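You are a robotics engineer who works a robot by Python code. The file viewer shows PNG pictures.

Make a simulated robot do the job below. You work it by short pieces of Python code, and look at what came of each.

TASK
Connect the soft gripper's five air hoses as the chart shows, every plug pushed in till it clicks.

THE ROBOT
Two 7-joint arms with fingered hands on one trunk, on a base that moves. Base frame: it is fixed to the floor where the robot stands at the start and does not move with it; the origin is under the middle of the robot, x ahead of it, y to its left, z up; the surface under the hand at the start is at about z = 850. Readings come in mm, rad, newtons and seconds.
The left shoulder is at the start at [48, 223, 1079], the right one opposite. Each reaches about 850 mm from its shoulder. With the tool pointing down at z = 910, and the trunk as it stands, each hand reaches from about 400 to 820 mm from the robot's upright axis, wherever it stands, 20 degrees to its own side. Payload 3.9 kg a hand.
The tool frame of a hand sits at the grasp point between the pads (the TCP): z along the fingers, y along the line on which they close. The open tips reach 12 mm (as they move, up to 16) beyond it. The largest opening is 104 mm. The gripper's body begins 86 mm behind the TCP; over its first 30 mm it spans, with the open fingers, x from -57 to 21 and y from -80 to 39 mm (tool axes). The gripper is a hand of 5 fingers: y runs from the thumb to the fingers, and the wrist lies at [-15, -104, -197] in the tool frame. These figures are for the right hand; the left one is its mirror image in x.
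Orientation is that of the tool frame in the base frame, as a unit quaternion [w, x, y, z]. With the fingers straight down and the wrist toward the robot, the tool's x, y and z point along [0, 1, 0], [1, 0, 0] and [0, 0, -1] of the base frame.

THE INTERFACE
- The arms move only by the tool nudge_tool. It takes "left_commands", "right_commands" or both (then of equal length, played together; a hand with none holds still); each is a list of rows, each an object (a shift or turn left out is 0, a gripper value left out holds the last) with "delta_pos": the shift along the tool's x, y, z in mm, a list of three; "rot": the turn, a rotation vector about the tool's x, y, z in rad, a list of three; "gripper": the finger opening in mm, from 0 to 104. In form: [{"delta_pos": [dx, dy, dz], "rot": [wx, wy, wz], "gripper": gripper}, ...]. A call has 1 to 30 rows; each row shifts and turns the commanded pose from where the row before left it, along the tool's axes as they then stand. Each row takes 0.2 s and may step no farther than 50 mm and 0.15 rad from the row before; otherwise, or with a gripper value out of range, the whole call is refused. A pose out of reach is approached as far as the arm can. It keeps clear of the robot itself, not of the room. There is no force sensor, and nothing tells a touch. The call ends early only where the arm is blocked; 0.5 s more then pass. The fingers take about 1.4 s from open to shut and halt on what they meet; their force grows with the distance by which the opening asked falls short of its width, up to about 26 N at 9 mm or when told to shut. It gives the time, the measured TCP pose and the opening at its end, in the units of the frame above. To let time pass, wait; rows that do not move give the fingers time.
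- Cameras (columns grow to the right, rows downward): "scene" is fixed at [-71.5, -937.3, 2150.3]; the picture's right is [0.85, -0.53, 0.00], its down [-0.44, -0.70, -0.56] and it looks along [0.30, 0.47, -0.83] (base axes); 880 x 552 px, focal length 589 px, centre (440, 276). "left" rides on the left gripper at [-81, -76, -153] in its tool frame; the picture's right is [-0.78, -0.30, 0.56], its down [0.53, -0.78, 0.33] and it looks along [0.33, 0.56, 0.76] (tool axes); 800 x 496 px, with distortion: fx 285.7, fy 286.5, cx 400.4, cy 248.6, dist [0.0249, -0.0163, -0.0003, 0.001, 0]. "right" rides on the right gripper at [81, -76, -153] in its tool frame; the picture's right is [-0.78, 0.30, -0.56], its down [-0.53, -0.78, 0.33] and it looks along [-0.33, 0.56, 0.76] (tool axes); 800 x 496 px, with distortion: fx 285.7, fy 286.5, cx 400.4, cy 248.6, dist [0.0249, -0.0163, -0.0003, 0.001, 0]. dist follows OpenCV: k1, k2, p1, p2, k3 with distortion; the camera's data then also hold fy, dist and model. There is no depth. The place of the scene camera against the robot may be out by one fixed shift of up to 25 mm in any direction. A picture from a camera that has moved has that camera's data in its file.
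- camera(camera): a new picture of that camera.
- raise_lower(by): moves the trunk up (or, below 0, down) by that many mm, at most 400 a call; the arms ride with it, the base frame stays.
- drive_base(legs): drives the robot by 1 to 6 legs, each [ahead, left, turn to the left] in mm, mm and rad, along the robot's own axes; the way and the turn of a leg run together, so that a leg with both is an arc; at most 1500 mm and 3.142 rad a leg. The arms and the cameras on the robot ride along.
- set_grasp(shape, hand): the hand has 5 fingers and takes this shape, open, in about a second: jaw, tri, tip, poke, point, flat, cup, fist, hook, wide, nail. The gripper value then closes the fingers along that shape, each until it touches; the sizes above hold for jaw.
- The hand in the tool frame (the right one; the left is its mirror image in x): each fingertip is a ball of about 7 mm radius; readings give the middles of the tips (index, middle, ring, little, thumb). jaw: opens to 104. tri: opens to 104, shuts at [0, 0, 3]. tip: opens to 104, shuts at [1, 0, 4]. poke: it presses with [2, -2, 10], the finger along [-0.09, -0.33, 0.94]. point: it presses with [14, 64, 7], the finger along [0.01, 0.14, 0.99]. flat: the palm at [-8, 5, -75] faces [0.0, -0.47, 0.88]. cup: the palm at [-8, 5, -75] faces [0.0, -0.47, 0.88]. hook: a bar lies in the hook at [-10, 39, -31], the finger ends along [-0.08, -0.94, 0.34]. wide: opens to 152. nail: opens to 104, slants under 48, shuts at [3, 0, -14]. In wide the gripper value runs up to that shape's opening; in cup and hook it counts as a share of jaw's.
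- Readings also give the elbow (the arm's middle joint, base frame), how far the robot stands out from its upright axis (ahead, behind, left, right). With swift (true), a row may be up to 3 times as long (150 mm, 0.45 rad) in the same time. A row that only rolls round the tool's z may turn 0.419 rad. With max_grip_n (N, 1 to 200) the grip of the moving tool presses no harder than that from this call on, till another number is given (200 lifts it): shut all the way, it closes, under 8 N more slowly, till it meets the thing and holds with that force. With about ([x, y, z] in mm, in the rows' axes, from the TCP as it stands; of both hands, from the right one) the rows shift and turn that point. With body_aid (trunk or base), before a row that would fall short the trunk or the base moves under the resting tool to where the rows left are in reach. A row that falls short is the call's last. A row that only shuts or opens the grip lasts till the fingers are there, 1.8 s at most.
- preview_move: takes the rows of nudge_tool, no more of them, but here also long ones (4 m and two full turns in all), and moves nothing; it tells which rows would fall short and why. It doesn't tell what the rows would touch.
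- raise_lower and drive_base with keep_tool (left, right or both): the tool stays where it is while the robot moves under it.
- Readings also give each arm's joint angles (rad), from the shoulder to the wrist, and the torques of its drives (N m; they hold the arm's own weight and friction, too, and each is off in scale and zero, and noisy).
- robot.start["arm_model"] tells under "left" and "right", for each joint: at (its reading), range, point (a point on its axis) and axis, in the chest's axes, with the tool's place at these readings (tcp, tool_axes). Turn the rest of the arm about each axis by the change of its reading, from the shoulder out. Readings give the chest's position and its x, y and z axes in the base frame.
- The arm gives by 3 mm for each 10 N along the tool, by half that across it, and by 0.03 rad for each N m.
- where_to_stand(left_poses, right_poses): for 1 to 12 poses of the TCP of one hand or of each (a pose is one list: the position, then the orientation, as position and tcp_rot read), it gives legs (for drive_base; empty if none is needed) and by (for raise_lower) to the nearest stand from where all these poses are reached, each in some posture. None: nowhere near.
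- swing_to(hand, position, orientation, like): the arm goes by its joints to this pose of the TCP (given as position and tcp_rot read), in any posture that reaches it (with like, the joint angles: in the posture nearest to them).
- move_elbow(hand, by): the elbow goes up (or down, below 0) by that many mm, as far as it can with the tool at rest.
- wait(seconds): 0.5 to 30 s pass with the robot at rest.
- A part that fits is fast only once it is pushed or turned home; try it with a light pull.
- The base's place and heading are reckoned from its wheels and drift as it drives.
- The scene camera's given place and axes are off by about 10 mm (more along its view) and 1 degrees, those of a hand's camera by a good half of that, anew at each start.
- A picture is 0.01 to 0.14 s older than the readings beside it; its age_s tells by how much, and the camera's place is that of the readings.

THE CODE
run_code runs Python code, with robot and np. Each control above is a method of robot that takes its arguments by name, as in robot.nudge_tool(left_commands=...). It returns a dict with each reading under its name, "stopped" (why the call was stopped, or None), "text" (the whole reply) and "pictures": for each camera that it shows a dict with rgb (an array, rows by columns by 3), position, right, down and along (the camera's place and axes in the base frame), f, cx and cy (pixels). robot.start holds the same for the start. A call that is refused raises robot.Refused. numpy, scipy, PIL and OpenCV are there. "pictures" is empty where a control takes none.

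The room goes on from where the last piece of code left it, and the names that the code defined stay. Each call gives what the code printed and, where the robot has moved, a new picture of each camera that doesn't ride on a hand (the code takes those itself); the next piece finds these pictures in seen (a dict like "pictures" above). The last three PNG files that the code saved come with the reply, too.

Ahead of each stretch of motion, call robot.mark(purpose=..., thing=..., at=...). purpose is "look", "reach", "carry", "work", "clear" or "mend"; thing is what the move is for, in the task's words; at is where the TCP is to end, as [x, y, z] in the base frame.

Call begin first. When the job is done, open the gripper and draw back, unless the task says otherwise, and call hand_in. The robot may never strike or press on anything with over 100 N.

Request:
begin()

```text
The code runs in /workdir/runs/start0.
t: 0.0
left_position: [477.1, 174.5, 1080.2]
left_tcp_rot: [0.0, 0.707, 0.707, 0.0]
left_gripper_width: 103.9
left_shape: jaw
left_fingertips: [[-6.4, 58.3, 1.9], [10.3, 59.2, 3.1], [27.9, 60.2, -0.4], [42.7, 57.3, -18.8], [0.2, -58.7, 1.9]]
left_joint angles: [1.669, 0.665, -0.813, 1.969, 1.164, -2.011, 1.009]
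left_joint torques: [14.0, -0.35, 4.87, -1.28, -0.66, 0.61, -0.02]
left_elbow: [314.4, 416.2, 1085.3]
right_position: [376.6, -220.9, 1174.1]
right_tcp_rot: [0.0, 0.707, 0.707, 0.0]
right_gripper_width: 103.4
right_shape: jaw
right_fingertips: [[6.2, 57.9, 3.5], [-11.1, 58.8, 4.3], [-28.7, 58.9, -0.2], [-43.1, 56.9, -19.1], [-0.4, -58.9, 1.7]]
right_joint angles: [0.155, 2.361, 0.7, 2.021, 2.108, -1.243, 0.862]
right_joint torques: [4.81, 5.19, 3.67, -5.02, -0.47, 0.59, 0.02]
right_elbow: [57.5, -445.8, 1320.6]
trunk travel left (down, up): [-200.0, 191.0]
robot x, y, heading: [1.6, 2.0, 0.003]
stands out: [554.0, 415.0, 491.0, 524.0]
chest position: [9.3, -0.1, 1083.0]
chest axes: [[0.9912, 0.0, -0.1321], [0.0, 1.0, 0.0002], [0.1321, -0.0002, 0.9912]]
at 0 s; pictures: scene
```

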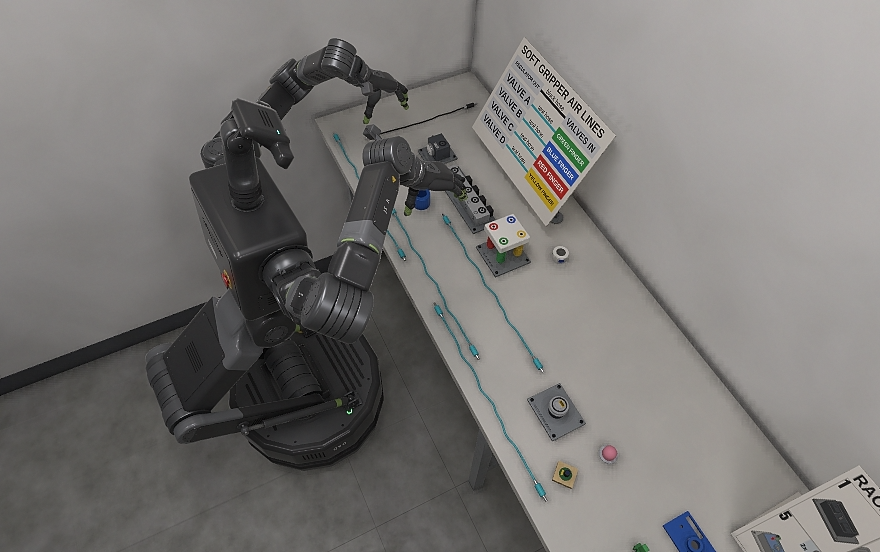

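```python
import numpy as np, cv2, os
from PIL import Image
print(robot.start.keys())
print(robot.start['arm_model'])
pics={}
for c in ['scene','left','right']:
    r=robot.camera(camera=c)
    p=r['pictures'][c]
    pics[c]=p
    print(c,{k:v for k,v in p.items() if k!='rgb'})
def save(p,name,box=None,s=1):
    im=Image.fromarray(p['rgb'] if isinstance(p,dict) else p)
    if box: im=im.crop(box)
    if s!=1: im=im.resize((int(im.width*s),int(im.height*s)),Image.LANCZOS)
    im.save(name)
save(pics['scene'],'s.png',(300,20,660,300),4)
save(pics['left'],'l.png',None,2)
save(pics['right'],'r.png',None,2)
```

```text
dict_keys(['stopped', 'text', 't', 'left_position', 'left_tcp_rot', 'left_gripper_width', 'left_shape', 'left_fingertips', 'left_joint angles', 'left_joint torques', 'left_elbow', 'right_position', 'right_tcp_rot', 'right_gripper_width', 'right_shape', 'right_fingertips', 'right_joint angles', 'right_joint torques', 'right_elbow', 'trunk travel left (down, up)', 'robot x, y, heading', 'stands out', 'chest position', 'chest axes', 'pictures', 'arm_model'])
{'left': {'at': [1.66819, 0.6641, -0.8128, 1.96908, 1.16361, -2.0101, 1.0095], 'range': [[-1.15192, 2.96706], [-0.40143, 2.56563], [-2.56563, 2.56563], [0.03491, 2.51327], [-2.86234, 2.86234], [-2.00713, 2.00713], [-3.00197, 3.00197]], 'point': [[39.0, 153.8, 0.5], [39.0, 223.3, 0.5], [116.1, 283.9, 8.1], [303.3, 413.8, 40.3], [325.0, 346.6, 109.4], [334.2, 189.1, 241.3], [372.8, 189.0, 202.1]], 'axis': [[0.0, -1.0, 0.0002], [-0.098, 0.0002, 0.9952], [-0.7837, -0.6164, -0.0771], [0.4929, -0.5415, -0.6811], [-0.0445, 0.766, -0.6412], [-0.6028, -0.5325, -0.5942], [-0.7021, 0.0001, 0.7121]], 'slides': [False, False, False, False, False, False, False], 'tcp': [463.8, 174.0, 59.6], 'tool_axes': [[-0.0001, 1.0, -0.0002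], [0.9912, 0.0001, 0.1322], [0.1322, -0.0002, -0.9912]]}, 'right': {'at': [0.15464, 2.36126, 0.69988, 2.02109, 2.10888, -1.2432, 0.86202], 'range': [[-1.15192, 2.96706], [-0.40143, 2.56563], [-2.56563, 2.56563], [0.03491, 2.51327], [-2.86234, 2.86234], [-2.00713, 2.00713], [-3.00197, 3.00197]], 'point': [[39.0, -153.3, 0.6], [39.0, -222.8, 0.6], [28.2, -291.9, 69.6], [16.7, -444.1, 242.0], [85.0, -383.2, 279.3], [221.8, -235.5, 321.2], [260.4, -235.6, 282.0]], 'axis': [[0.0, -1.0, 0.0002], [-0.9879, 0.0, -0.1549], [-0.1101, -0.7034, 0.7022], [-0.7196, 0.5438, 0.4318], [0.6651, 0.7183, 0.2039], [0.5399, -0.6513, 0.5332], [0.7024, -0.0004, -0.7118]], 'slides': [False, False, False, False, False, False, False], 'tcp': [351.5, -220.6, 139.5], 'tool_axes': [[0.0006, 1.0, 0.0], [0.9912, -0.0006, 0.1326], [0.1326, -0.0001, -0.9912]]}}
scene {'position': array([ -71.5, -937.3, 2150.3]), 'right': array([ 0.8476, -0.5306,  0.    ]), 'down': array([-0.4396, -0.7022, -0.56  ]), 'along': array([ 0.2972,  0.4747, -0.8285]), 'f': 589.0, 'cx': 440.0, 'cy': 276.0, 'age_s': 0.104}
left {'position': array([ 398.4,   92.5, 1233.3]), 'right': array([-0.2965, -0.7758, -0.5569]), 'down': array([-0.7773,  0.5348, -0.3312]), 'along': array([ 0.5548,  0.3347, -0.7617]), 'f': 285.7, 'cx': 400.4, 'cy': 248.6, 'fy': 286.5, 'dist': array([ 0.0249, -0.0163, -0.0003,  0.001 ,  0.    ]), 'model': 'radial', 'age_s': 0.038}
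right {'position': array([ 301.3, -139.4, 1327.3]), 'right': array([ 0.2971, -0.7765,  0.5557]), 'down': array([-0.7775, -0.5345, -0.3314]), 'along': array([ 0.5543, -0.3335, -0.7626]), 'f': 285.7, 'cx': 400.4, 'cy': 248.6, 'fy': 286.5, 'dist': array([ 0.0249, -0.0163, -0.0003,  0.001 ,  0.    ]), 'model': 'radial', 'age_s': 0.052}
at 0 s; pictures: s.png, l.png, r.png
```

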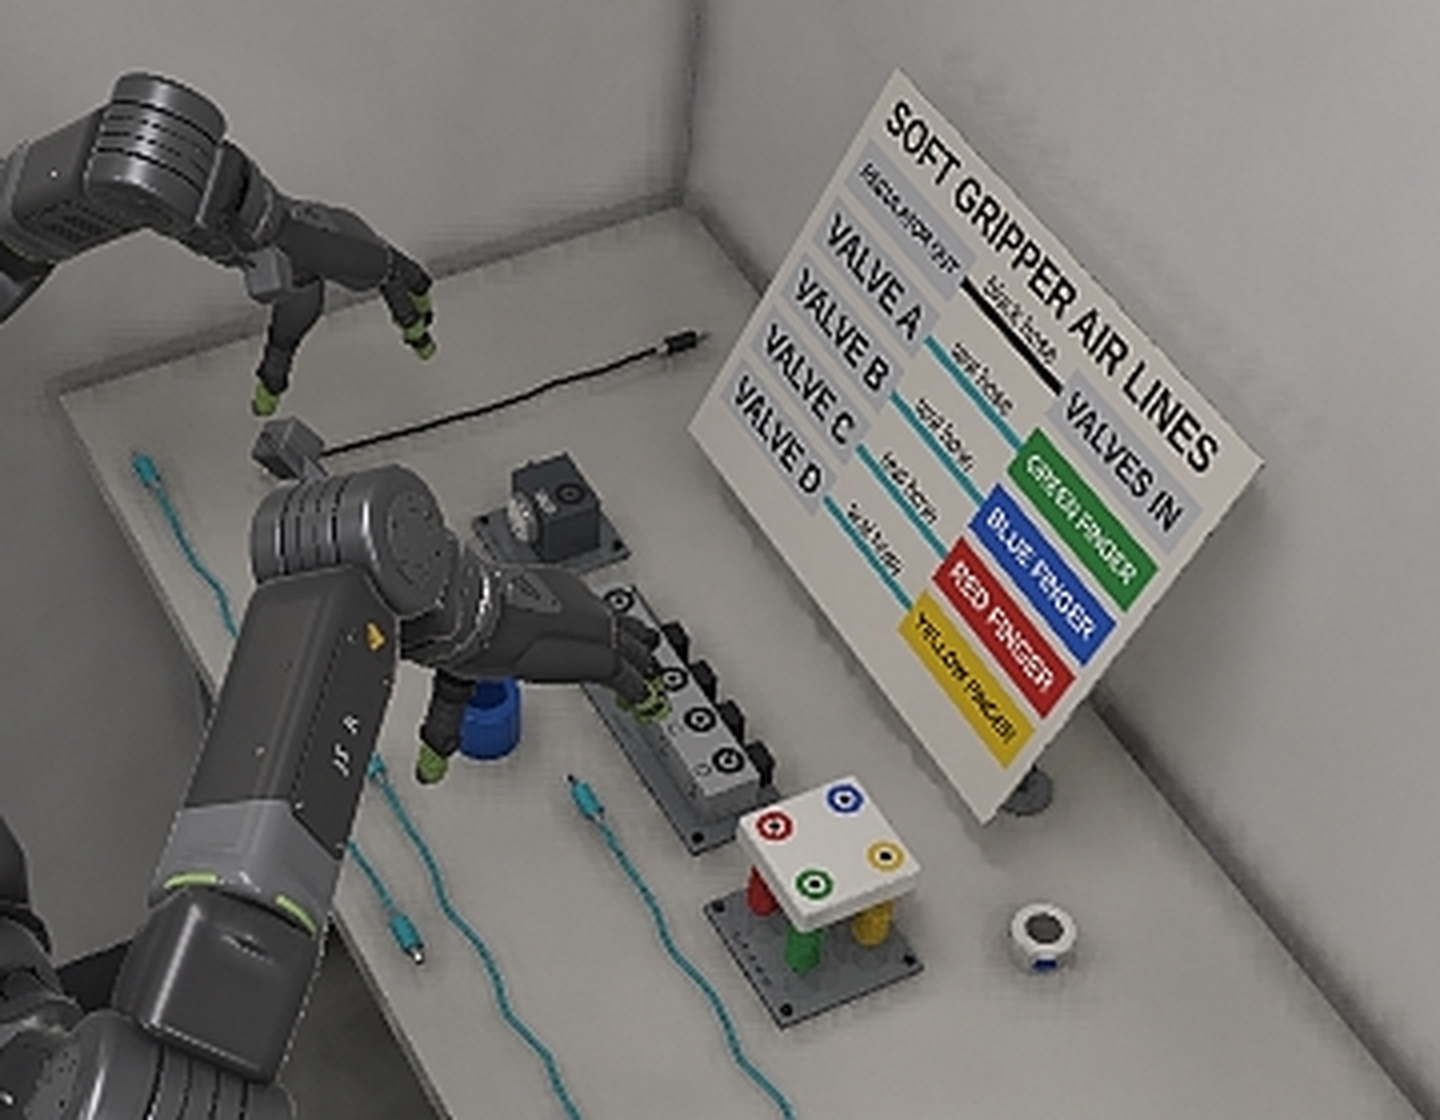

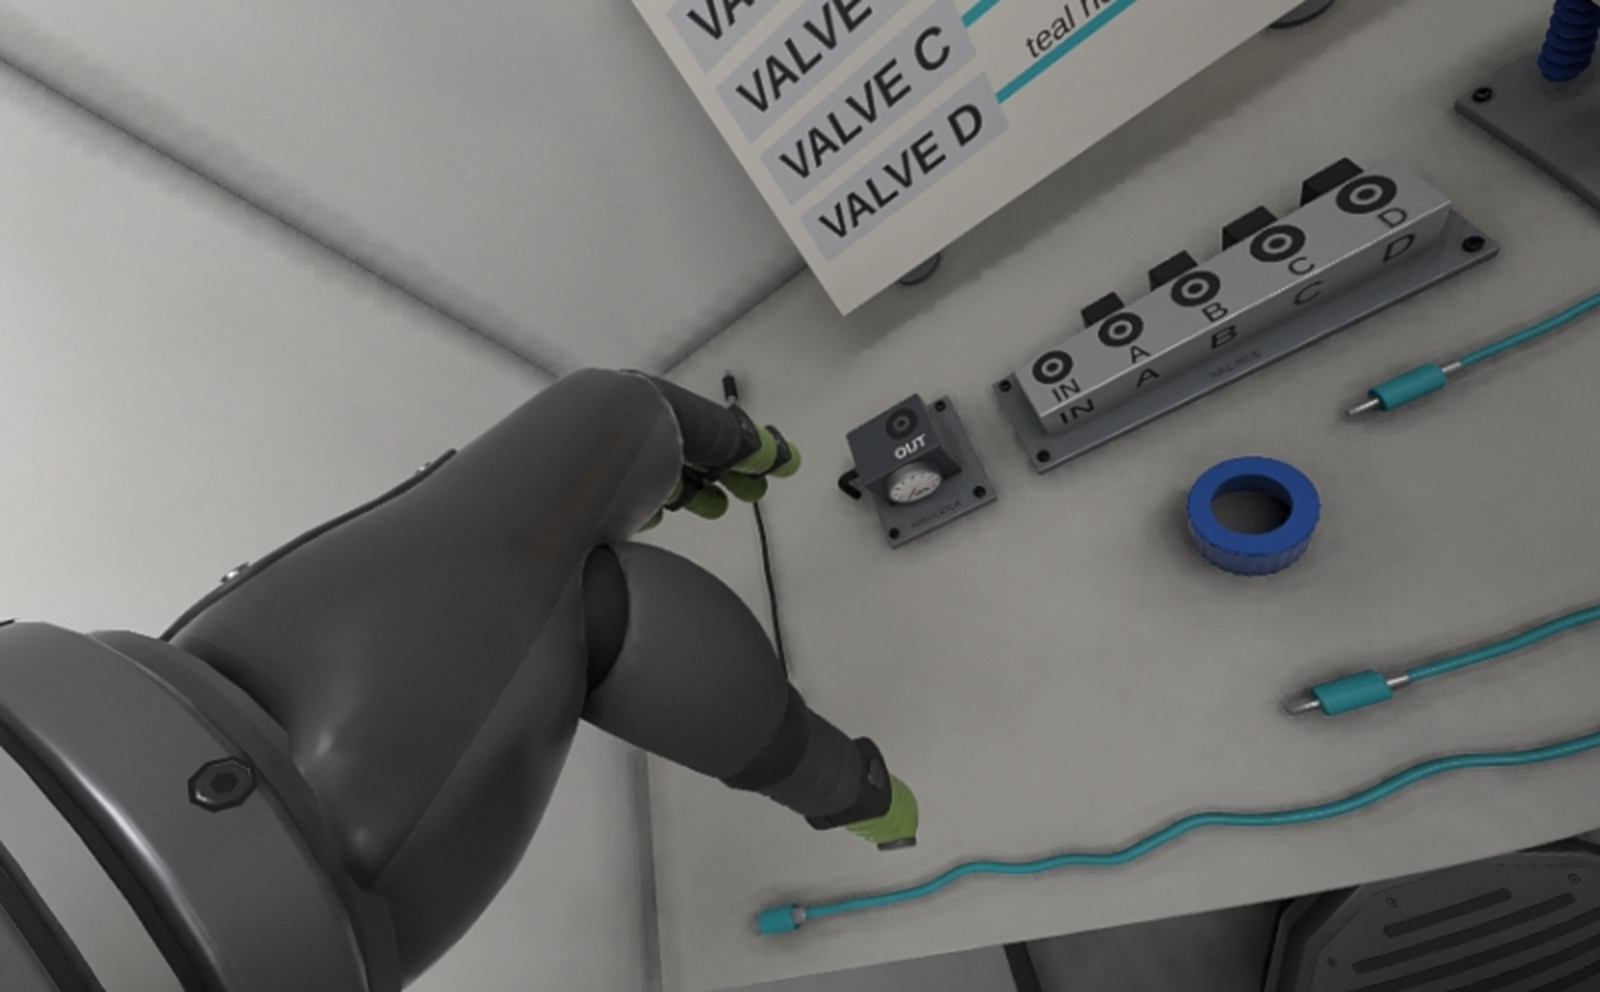

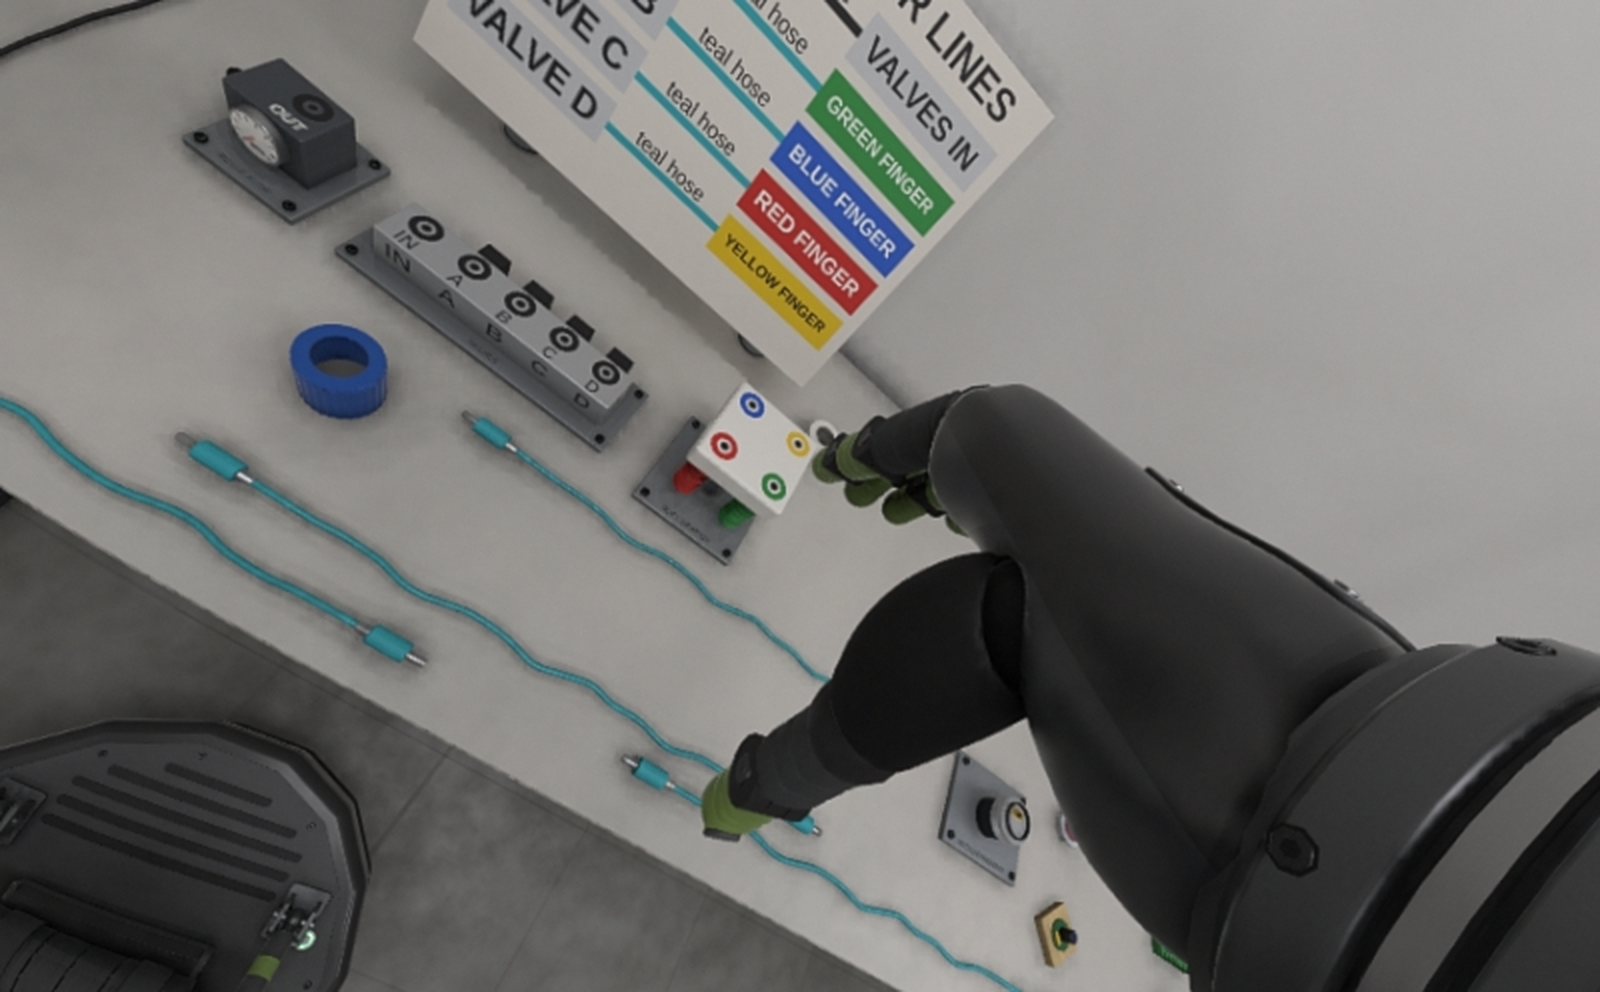

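```python
from scipy.spatial.transform import Rotation as Rot
from scipy.optimize import least_squares
np.set_printoptions(precision=3,suppress=True,linewidth=160)
def Kd(p):
    K=np.array([[p['f'],0,p['cx']],[0,p.get('fy',p['f']),p['cy']],[0,0,1.]])
    d=np.array(p.get('dist',np.zeros(5)),float)
    return K,d
def Rc(p):
    M=np.array([p['right'],p['down'],p['along']],float).T
    U,S,Vt=np.linalg.svd(M); return U@Vt
def ray(p,uv):
    K,d=Kd(p)
    n=cv2.undistortPoints(np.array([[uv]],float),K,d)[0,0]
    v=Rc(p)@np.array([n[0],n[1],1.]); return np.array(p['position'],float),v/np.linalg.norm(v)
def onz(p,uv,z):
    o,v=ray(p,uv); return o+v*(z-o[2])/v[2]
def proj(p,X):
    K,d=Kd(p); X=np.atleast_2d(np.array(X,float))
    Xc=(X-np.array(p['position']))@Rc(p)
    uv,_=cv2.projectPoints(Xc,np.zeros(3),np.zeros(3),K,d)
    return uv.reshape(-1,2).squeeze()
def tri(obs):
    A=np.zeros((3,3));b=np.zeros(3)
    for p,uv in obs:
        o,v=ray(p,uv);M=np.eye(3)-np.outer(v,v);A+=M;b+=M@o
    X=np.linalg.solve(A,b)
    return X,[np.round(proj(p,X)-np.array(uv),1) for p,uv in obs]
def crop(p,name,box,s,grid=10,marks=None):
    from PIL import ImageDraw
    im=Image.fromarray(p['rgb']).crop(box)
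    im=im.resize((int(im.width*s),int(im.height*s)),Image.BICUBIC)
    d=ImageDraw.Draw(im)
    if grid:
        for x in range((box[0]//grid+1)*grid,box[2],grid):
            X=(x-box[0]+0.5)*s; d.line([(X,0),(X,6)],fill='yellow'); 
            if x%(2*grid)==0: d.text((X-8,8),str(x),fill='yellow')
        for y in range((box[1]//grid+1)*grid,box[3],grid):
            Y=(y-box[1]+0.5)*s; d.line([(0,Y),(6,Y)],fill='yellow'); 
            if y%(2*grid)==0: d.text((8,Y-5),str(y),fill='yellow')
    if marks is not None:
        for m in np.atleast_2d(marks):
            X=(m[0]-box[0]+0.5)*s;Y=(m[1]-box[1]+0.5)*s
            d.line([(X-5,Y),(X+5,Y)],fill='magenta');d.line([(X,Y-5),(X,Y+5)],fill='magenta')
    if name: im.save(name)
    return im
P0=dict(pics)
crop(P0['left'],'l.png',(400,50,800,380),4)
crop(P0['right'],'r.png',(70,20,440,350),4)
crop(P0['scene'],'s.png',(380,180,640,520),4)
```

```text
at 0 s; pictures: l.png, r.png, s.png
```

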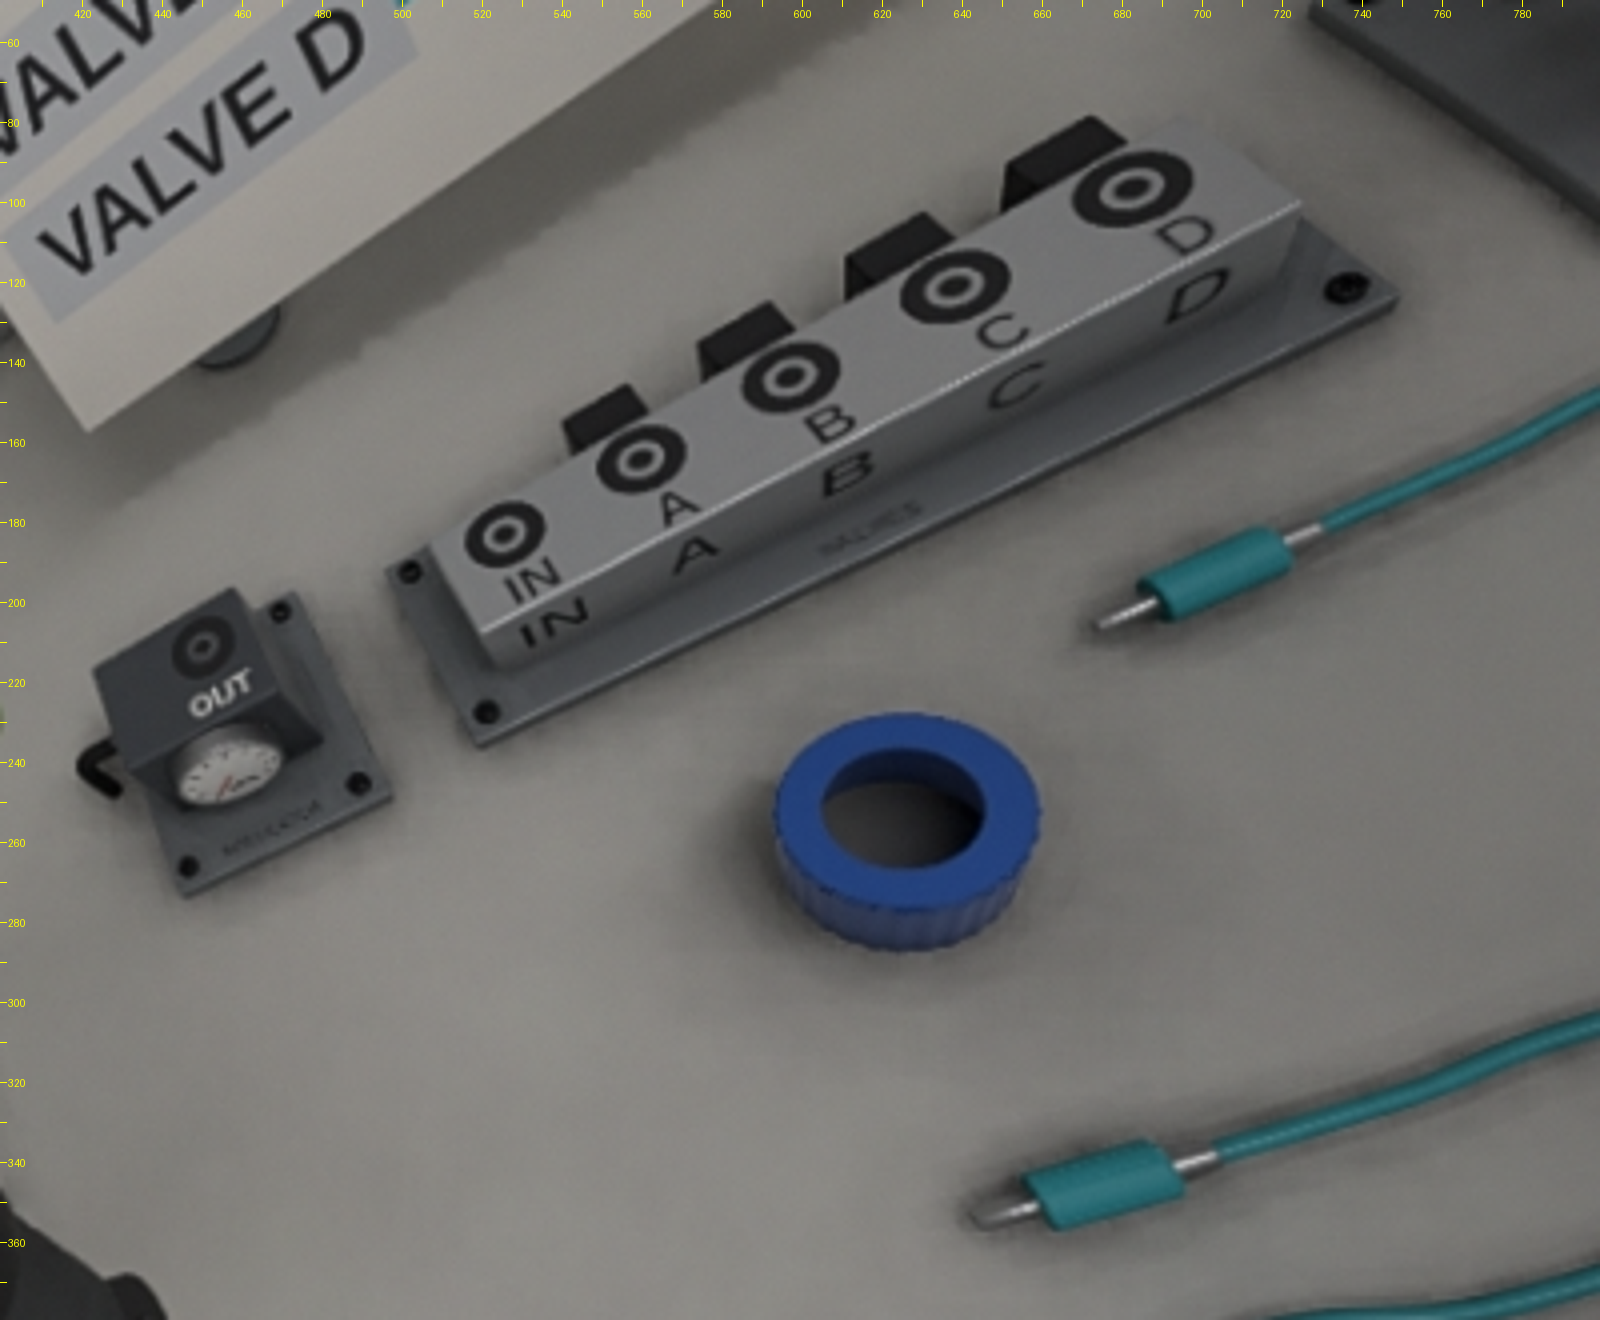

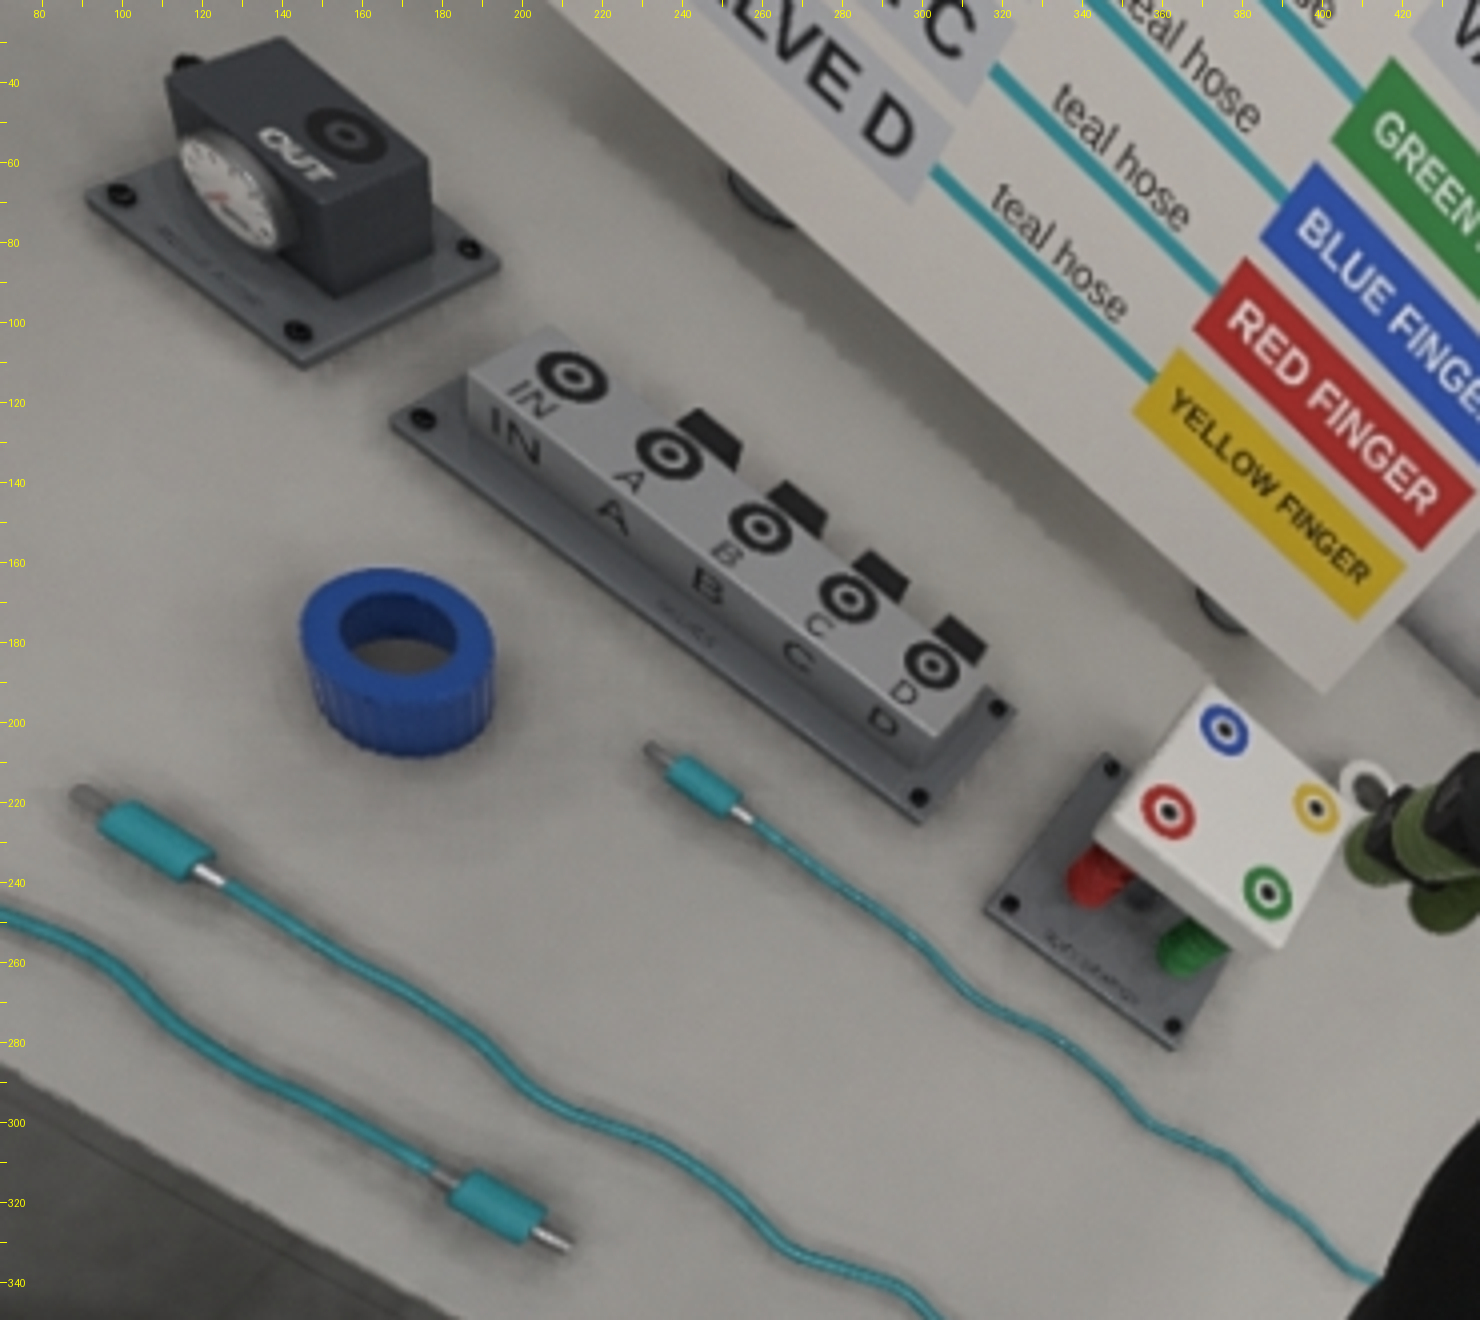

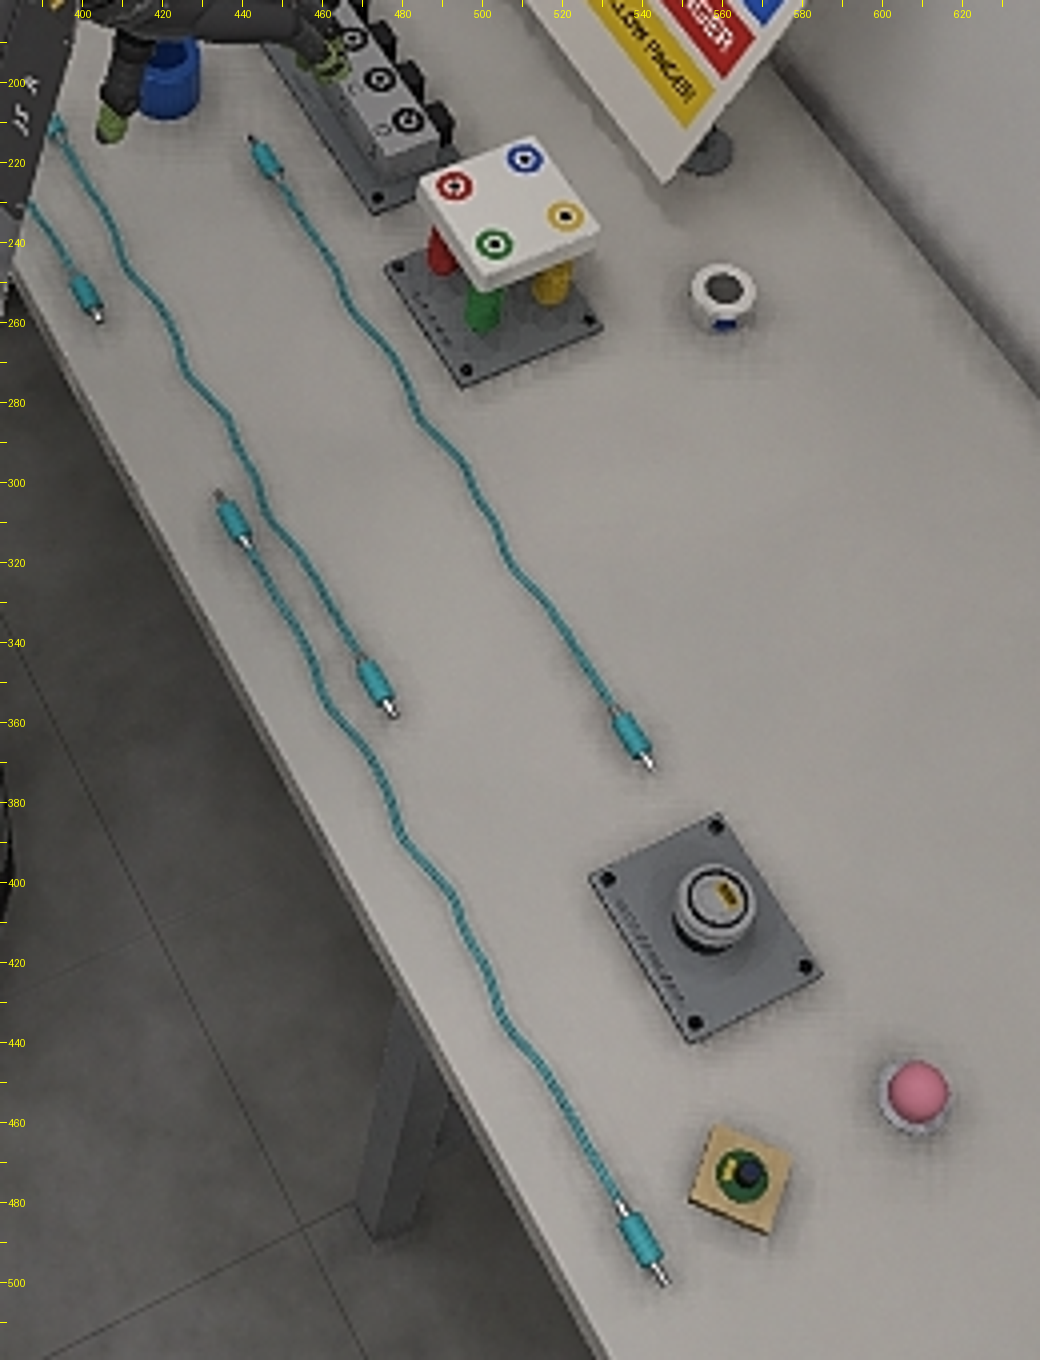

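```python
def px(box,s,X,Y): return (box[0]+X/s-0.5, box[1]+Y/s-0.5)
bl=(400,50);br=(70,20);bs=(380,180);bs0=(300,20)
L=lambda X,Y:('left',px(bl,4,X,Y)); Rr=lambda X,Y:('right',px(br,4,X,Y)); S=lambda X,Y:('scene',px(bs,4,X,Y)); S0=lambda X,Y:('scene',px(bs0,4,X,Y))
F0={
'OUT':[L(202,647),Rr(346,135),S0(570,493)],
'IN':[L(504,535),Rr(572,376),S0(618,600)],
'A':[L(641,459),Rr(669,453)],
'B':[L(790,377),Rr(760,527),S(352,38)],
'C':[L(954,287),Rr(848,598),S(379,79)],
'D':[L(1132,189),Rr(932,664),S(408,120)],
'red':[Rr(1168,811),S(454,186)],
'blue':[Rr(1224,730),S(524,159)],
'yellow':[Rr(1316,807),S(565,216)],
'green':[Rr(1267,892),S(494,244)],
'vs_nl':[L(487,712),Rr(422,419)],
'vs_nr':[L(1346,288),Rr(919,797),S(377,197)],
'rs_nl':[L(188,867),Rr(121,195),S0(483,521)],
'rs_nr':[L(358,783),Rr(297,331)],
'rs_fr':[L(280,611),Rr(469,248),S0(618,545)],
'gs_nl':[Rr(1009,903),S(398,266)],
'gs_nr':[Rr(1173,1026),S(466,370)],
'h3a_tip':[L(1093,627),Rr(647,747),S(250,137)],
'h3a_mid':[L(1216,574),Rr(704,787),S(266,159)],
'h2a_tip':[L(972,1220),Rr(74,793)],
'h2a_mid':[L(1104,1185),Rr(156,841)],
'h1b_mid':[Rr(497,1207),S(86,295)],
'h1b_tip':[Rr(572,1246),S(100,320)],
}
for k,o in F0.items():
    X,e=tri([(P0[c],uv) for c,uv in o])
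    s=''
    oo=[(P0[c],uv) for c,uv in o if c!='scene']
    if len(oo)==2: s=tri(oo)
    print(k,X.round(1),e,s)
```

```text
OUT [612.7 134.3 947.1] [array([ 2.1, -3.1]), array([-11.1,  -8. ]), array([1.9, 2.5])] (array([639.501, 144.051, 911.38 ]), [array([-0.6, -1.2]), array([-0.9,  1. ])])
IN [598.3  46.6 926.2] [array([ 3.6, -3.1]), array([-8.8, -4.6]), array([2. , 1.4])] (array([618.01 ,  47.33 , 898.765]), [array([-0.8, -1.7]), array([-1.1,  1.1])])
A [612.8   6.2 900.5] [array([-0.9, -2. ]), array([-1.2,  1.2])] (array([612.786,   6.19 , 900.466]), [array([-0.9, -2. ]), array([-1.2,  1.2])])
B [592.9 -30.6 921.7] [array([ 4.3, -3.6]), array([-6.7, -2.5]), array([1.8, 0.8])] (array([607.841, -34.221, 901.215]), [array([-1. , -2.1]), array([-1.1,  1.2])])
C [589.6 -69.7 919.7] [array([ 5. , -3.8]), array([-6.1, -1.7]), array([1.9, 0.5])] (array([603.391, -74.891, 901.289]), [array([-1.1, -2.3]), array([-1.1,  1.2])])
D [ 586.6 -109.2  918.1] [array([ 5.2, -4.3]), array([-5.5, -0.9]), array([1.8, 0.3])] (array([ 598.886, -115.293,  902.054]), [array([-1.3, -2.8]), array([-1.3,  1.4])])
red [ 541.1 -213.9  991.6] [array([-0.8,  1.8]), array([ 0.7, -0.9])] 
blue [ 590.6 -219.2  990.4] [array([-0.3,  1. ]), array([ 0.3, -0.5])] 
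yellow [ 588.2 -267.9  987.2] [array([-0.6,  1.5]), array([ 0.6, -0.8])] 
green [ 538.4 -262.4  987.7] [array([-0.9,  2.1]), array([ 0.9, -1.1])] 
vs_nl [584.2  80.3 867.9] [array([-0.7, -1.7]), array([-1.3,  1. ])] (array([584.182,  80.343, 867.877]), [array([-0.7, -1.7]), array([-1.3,  1. ])])
vs_nr [ 548.2 -133.7  887.6] [array([ 6.4, -3.1]), array([-5.6, -0.3]), array([ 2.4, -0.1])] (array([ 559.257, -140.608,  871.281]), [array([-1.3, -2.8]), array([-1.3,  1.3])])
rs_nl [567.4 177.5 910. ] [array([ 3.6, -1.1]), array([-13.7,  -8.1]), array([2.9, 1.8])] (array([595.845, 195.16 , 863.364]), [array([-0.5, -1.5]), array([-1.5,  0.9])])
rs_nr [587.  127.  866.8] [array([-0.6, -1.6]), array([-1.4,  0.9])] (array([587.024, 127.027, 866.801]), [array([-0.6, -1.6]), array([-1.4,  0.9])])
rs_fr [640.  112.1 901.4] [array([ 2.3, -2.8]), array([-8.7, -5.9]), array([1.6, 2. ])] (array([665.926, 119.047, 866.324]), [array([-0.6, -1.1]), array([-0.8,  0.9])])
gs_nl [ 521.2 -192.8  900.2] [array([-1.6,  2.8]), array([ 1.4, -1.4])] 
gs_nr [ 516.2 -280.7  891.3] [array([-1.7,  3. ]), array([ 1.7, -1.5])] 
h3a_tip [504.7 -44.5 887.3] [array([ 7.2, -1. ]), array([-8.5, -1.3]), array([3.3, 0.2])] (array([516.75 , -49.273, 866.122]), [array([-1.1, -2.7]), array([-1.6,  1.2])])
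h3a_mid [501.9 -68.3 889.4] [array([ 7.3, -1.7]), array([-7.9, -1.1]), array([3. , 0.2])] (array([512.772, -73.842, 869.779]), [array([-1.3, -2.9]), array([-1.6,  1.3])])
h2a_tip [407.1  58.9 866.2] [array([-0.9, -3.3]), array([-2.9,  1.1])] (array([407.084,  58.883, 866.181]), [array([-0.9, -3.3]), array([-2.9,  1.1])])
h2a_mid [404.3  33.3 870.7] [array([-1.1, -3.7]), array([-3.1,  1.3])] (array([404.256,  33.26 , 870.711]), [array([-1.1, -3.7]), array([-3.1,  1.3])])
h1b_mid [ 341.  -104.6  894.6] [array([-9.4,  7. ]), array([ 4.1, -1. ])] 
h1b_tip [ 338.7 -128.3  896.5] [array([-9.3,  7.6]), array([ 4.4, -1.2])]
at 0 s; pictures: none, as the robot has not moved
```

```python
import copy,time
def q2R(q): return Rot.from_quat([q[1],q[2],q[3],q[0]]).as_matrix()
def R2q(R):
    q=Rot.from_matrix(R).as_quat(); return [float(q[3]),float(q[0]),float(q[1]),float(q[2])]
CAL={'left':np.zeros(6),'right':np.zeros(6),'scene':np.zeros(6)}
def corr(p,c):
    # c: rotvec (cam axes), shift (cam axes)
    R=Rc(p); R2=R@Rot.from_rotvec(c[:3]).as_matrix()
    q=dict(p); q['position']=np.array(p['position'])+R@c[3:]
    q['right'],q['down'],q['along']=R2.T
    return q
names=list(F0)
X0=np.array([tri([(P0[c],uv) for c,uv in F0[k]])[0] for k in names])
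def res(v):
    cal={'left':v[0:6],'right':v[6:12],'scene':v[12:18]}
    X=v[18:].reshape(-1,3); r=[]
    cp={c:corr(P0[c],cal[c]) for c in cal}
    for k,x in zip(names,X):
        for c,uv in F0[k]:
            r+=list((proj(cp[c],x)-uv)/(0.3 if not k.startswith('h') else 0.7))
    for c in ['left','right']: r+=list(cal[c][:3]/0.006)+list(cal[c][3:]/3.5)
    r+=list(cal['scene'][:3]/0.012)+list(cal['scene'][3:]/np.array([15,15,25]))
    d=dict(zip(names,X))
    for grp in [['IN','A','B','C','D'],['red','blue','yellow','green'],['vs_nl','vs_nr','rs_nl','rs_nr','rs_fr','gs_nl','gs_nr'],['h3a_mid','h2a_mid','h1b_mid']]:
        z=np.array([d[g][2] for g in grp]); r+=list((z-z.mean())/0.3)
    return np.array(r)
s=least_squares(res,np.r_[np.zeros(18),X0.ravel()],x_scale='jac')
print(s.cost,len(s.fun))
print(s.x[:18].reshape(3,6))
LM=dict(zip(names,s.x[18:].reshape(-1,3)))
for k in LM: print(k,LM[k].round(1))
CAL={'left':s.x[0:6],'right':s.x[6:12],'scene':s.x[12:18]}
def C(p,c): return corr(p,CAL[c])
zt=LM['h3a_mid'][2]
sc=C(P0['scene'],'scene')
for n,uv in dict(h1a=S0(147,470),h2b=S(377,686),h3b=S(631,737),h4a=S(232,517),h4b=S(641,1240),bkfar=S0(680,343),bkmid=S0(325,453),tcorner=S0(60,398),tcorner2=S0(685,205),tedge=S(600,1340),ring=S(165,80),cup=S(722,300)).items():
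    print(n,onz(sc,uv[1],zt).round(0))
# top view
def topview(p,z,xr=(250,950),yr=(-950,550),s=1.0):
    xs=np.arange(xr[1],xr[0],-1/s); ys=np.arange(yr[1],yr[0],-1/s)
    Yg,Xg=np.meshgrid(ys,xs); Pts=np.stack([Xg,Yg,np.full_like(Xg,z)],-1).reshape(-1,3)
    K,d=Kd(p); Xc=(Pts-p['position'])@Rc(p)
    x=Xc[:,0]/Xc[:,2];y=Xc[:,1]/Xc[:,2];r2=x*x+y*y
    k=1+d[0]*r2+d[1]*r2*r2
    u=K[0,0]*(x*k+2*d[2]*x*y+d[3]*(r2+2*x*x))+K[0,2]; v=K[1,1]*(y*k+d[2]*(r2+2*y*y)+2*d[3]*x*y)+K[1,2]
    bad=(Xc[:,2]<1)|(r2>3.2); u[bad]=-10
    im=cv2.remap(p['rgb'],u.reshape(Xg.shape).astype('f4'),v.reshape(Xg.shape).astype('f4'),cv2.INTER_CUBIC)
    im=np.ascontiguousarray(im)
    st=100 if s<2 else (50 if s<4 else 10)
    for x in range(int(np.ceil(xr[0]/st))*st,int(xr[1]),st):
        yy=int((xr[1]-x)*s); cv2.line(im,(0,yy),(12,yy),(255,255,0),1); cv2.putText(im,str(x),(14,yy+4),0,0.4,(255,255,0))
    for y in range(int(np.ceil(yr[0]/st))*st,int(yr[1]),st):
        xx=int((yr[1]-y)*s); cv2.line(im,(xx,0),(xx,12),(255,255,0),1); cv2.putText(im,str(y),(xx-12,24),0,0.4,(255,255,0))
    return im
save(topview(sc,zt),'s.png'); save(topview(C(P0['left'],'left'),zt),'l.png'); save(topview(C(P0['right'],'right'),zt),'r.png')
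```

```text
5.99073825467773 149
[[ 0.     0.    -0.003 -1.681 -1.063  2.094]
 [ 0.    -0.006  0.004  0.745  3.009 -1.608]
 [-0.007  0.009 -0.002  6.065 -3.541 27.326]]
OUT [637.6 144.8 914.5]
IN [617.8  49.  899.6]
A [613.5   7.9 899.7]
B [609.1 -32.8 899.7]
C [604.6 -73.6 899.6]
D [ 600.5 -114.4  899.6]
red [ 558.7 -218.5  966.6]
blue [ 609.1 -224.   966.6]
yellow [ 604.2 -274.6  966.6]
green [ 553.3 -269.2  966.6]
vs_nl [583.9  82.  868.9]
vs_nr [ 560.5 -139.8  868.9]
rs_nl [593.  194.6 868.8]
rs_nr [586.1 128.3 868.9]
rs_fr [664.5 120.3 868.9]
gs_nl [ 539.6 -195.2  868.9]
gs_nr [ 529.9 -287.1  868.8]
h3a_tip [517.3 -47.7 865.1]
h3a_mid [513.5 -72.4 868.5]
h2a_tip [407.2  60.7 864.8]
h2a_mid [404.4  34.9 868.5]
h1b_mid [ 351.1 -104.8  868.5]
h1b_tip [ 349.  -129.9  871. ]
h1a [403. 376. 869.]
h2b [ 354. -444.  869.]
h3b [ 462. -551.  869.]
h4a [ 343. -300.  869.]
h4b [ 292. -781.  869.]
bkfar [829. 282. 869.]
bkmid [528. 321. 869.]
tcorner [382. 483. 869.]
tcorner2 [929. 423. 869.]
tedge [ 245. -809.  869.]
ring [492.  26. 869.]
cup [ 706. -331.  869.]
at 0 s; pictures: s.png, l.png, r.png
```

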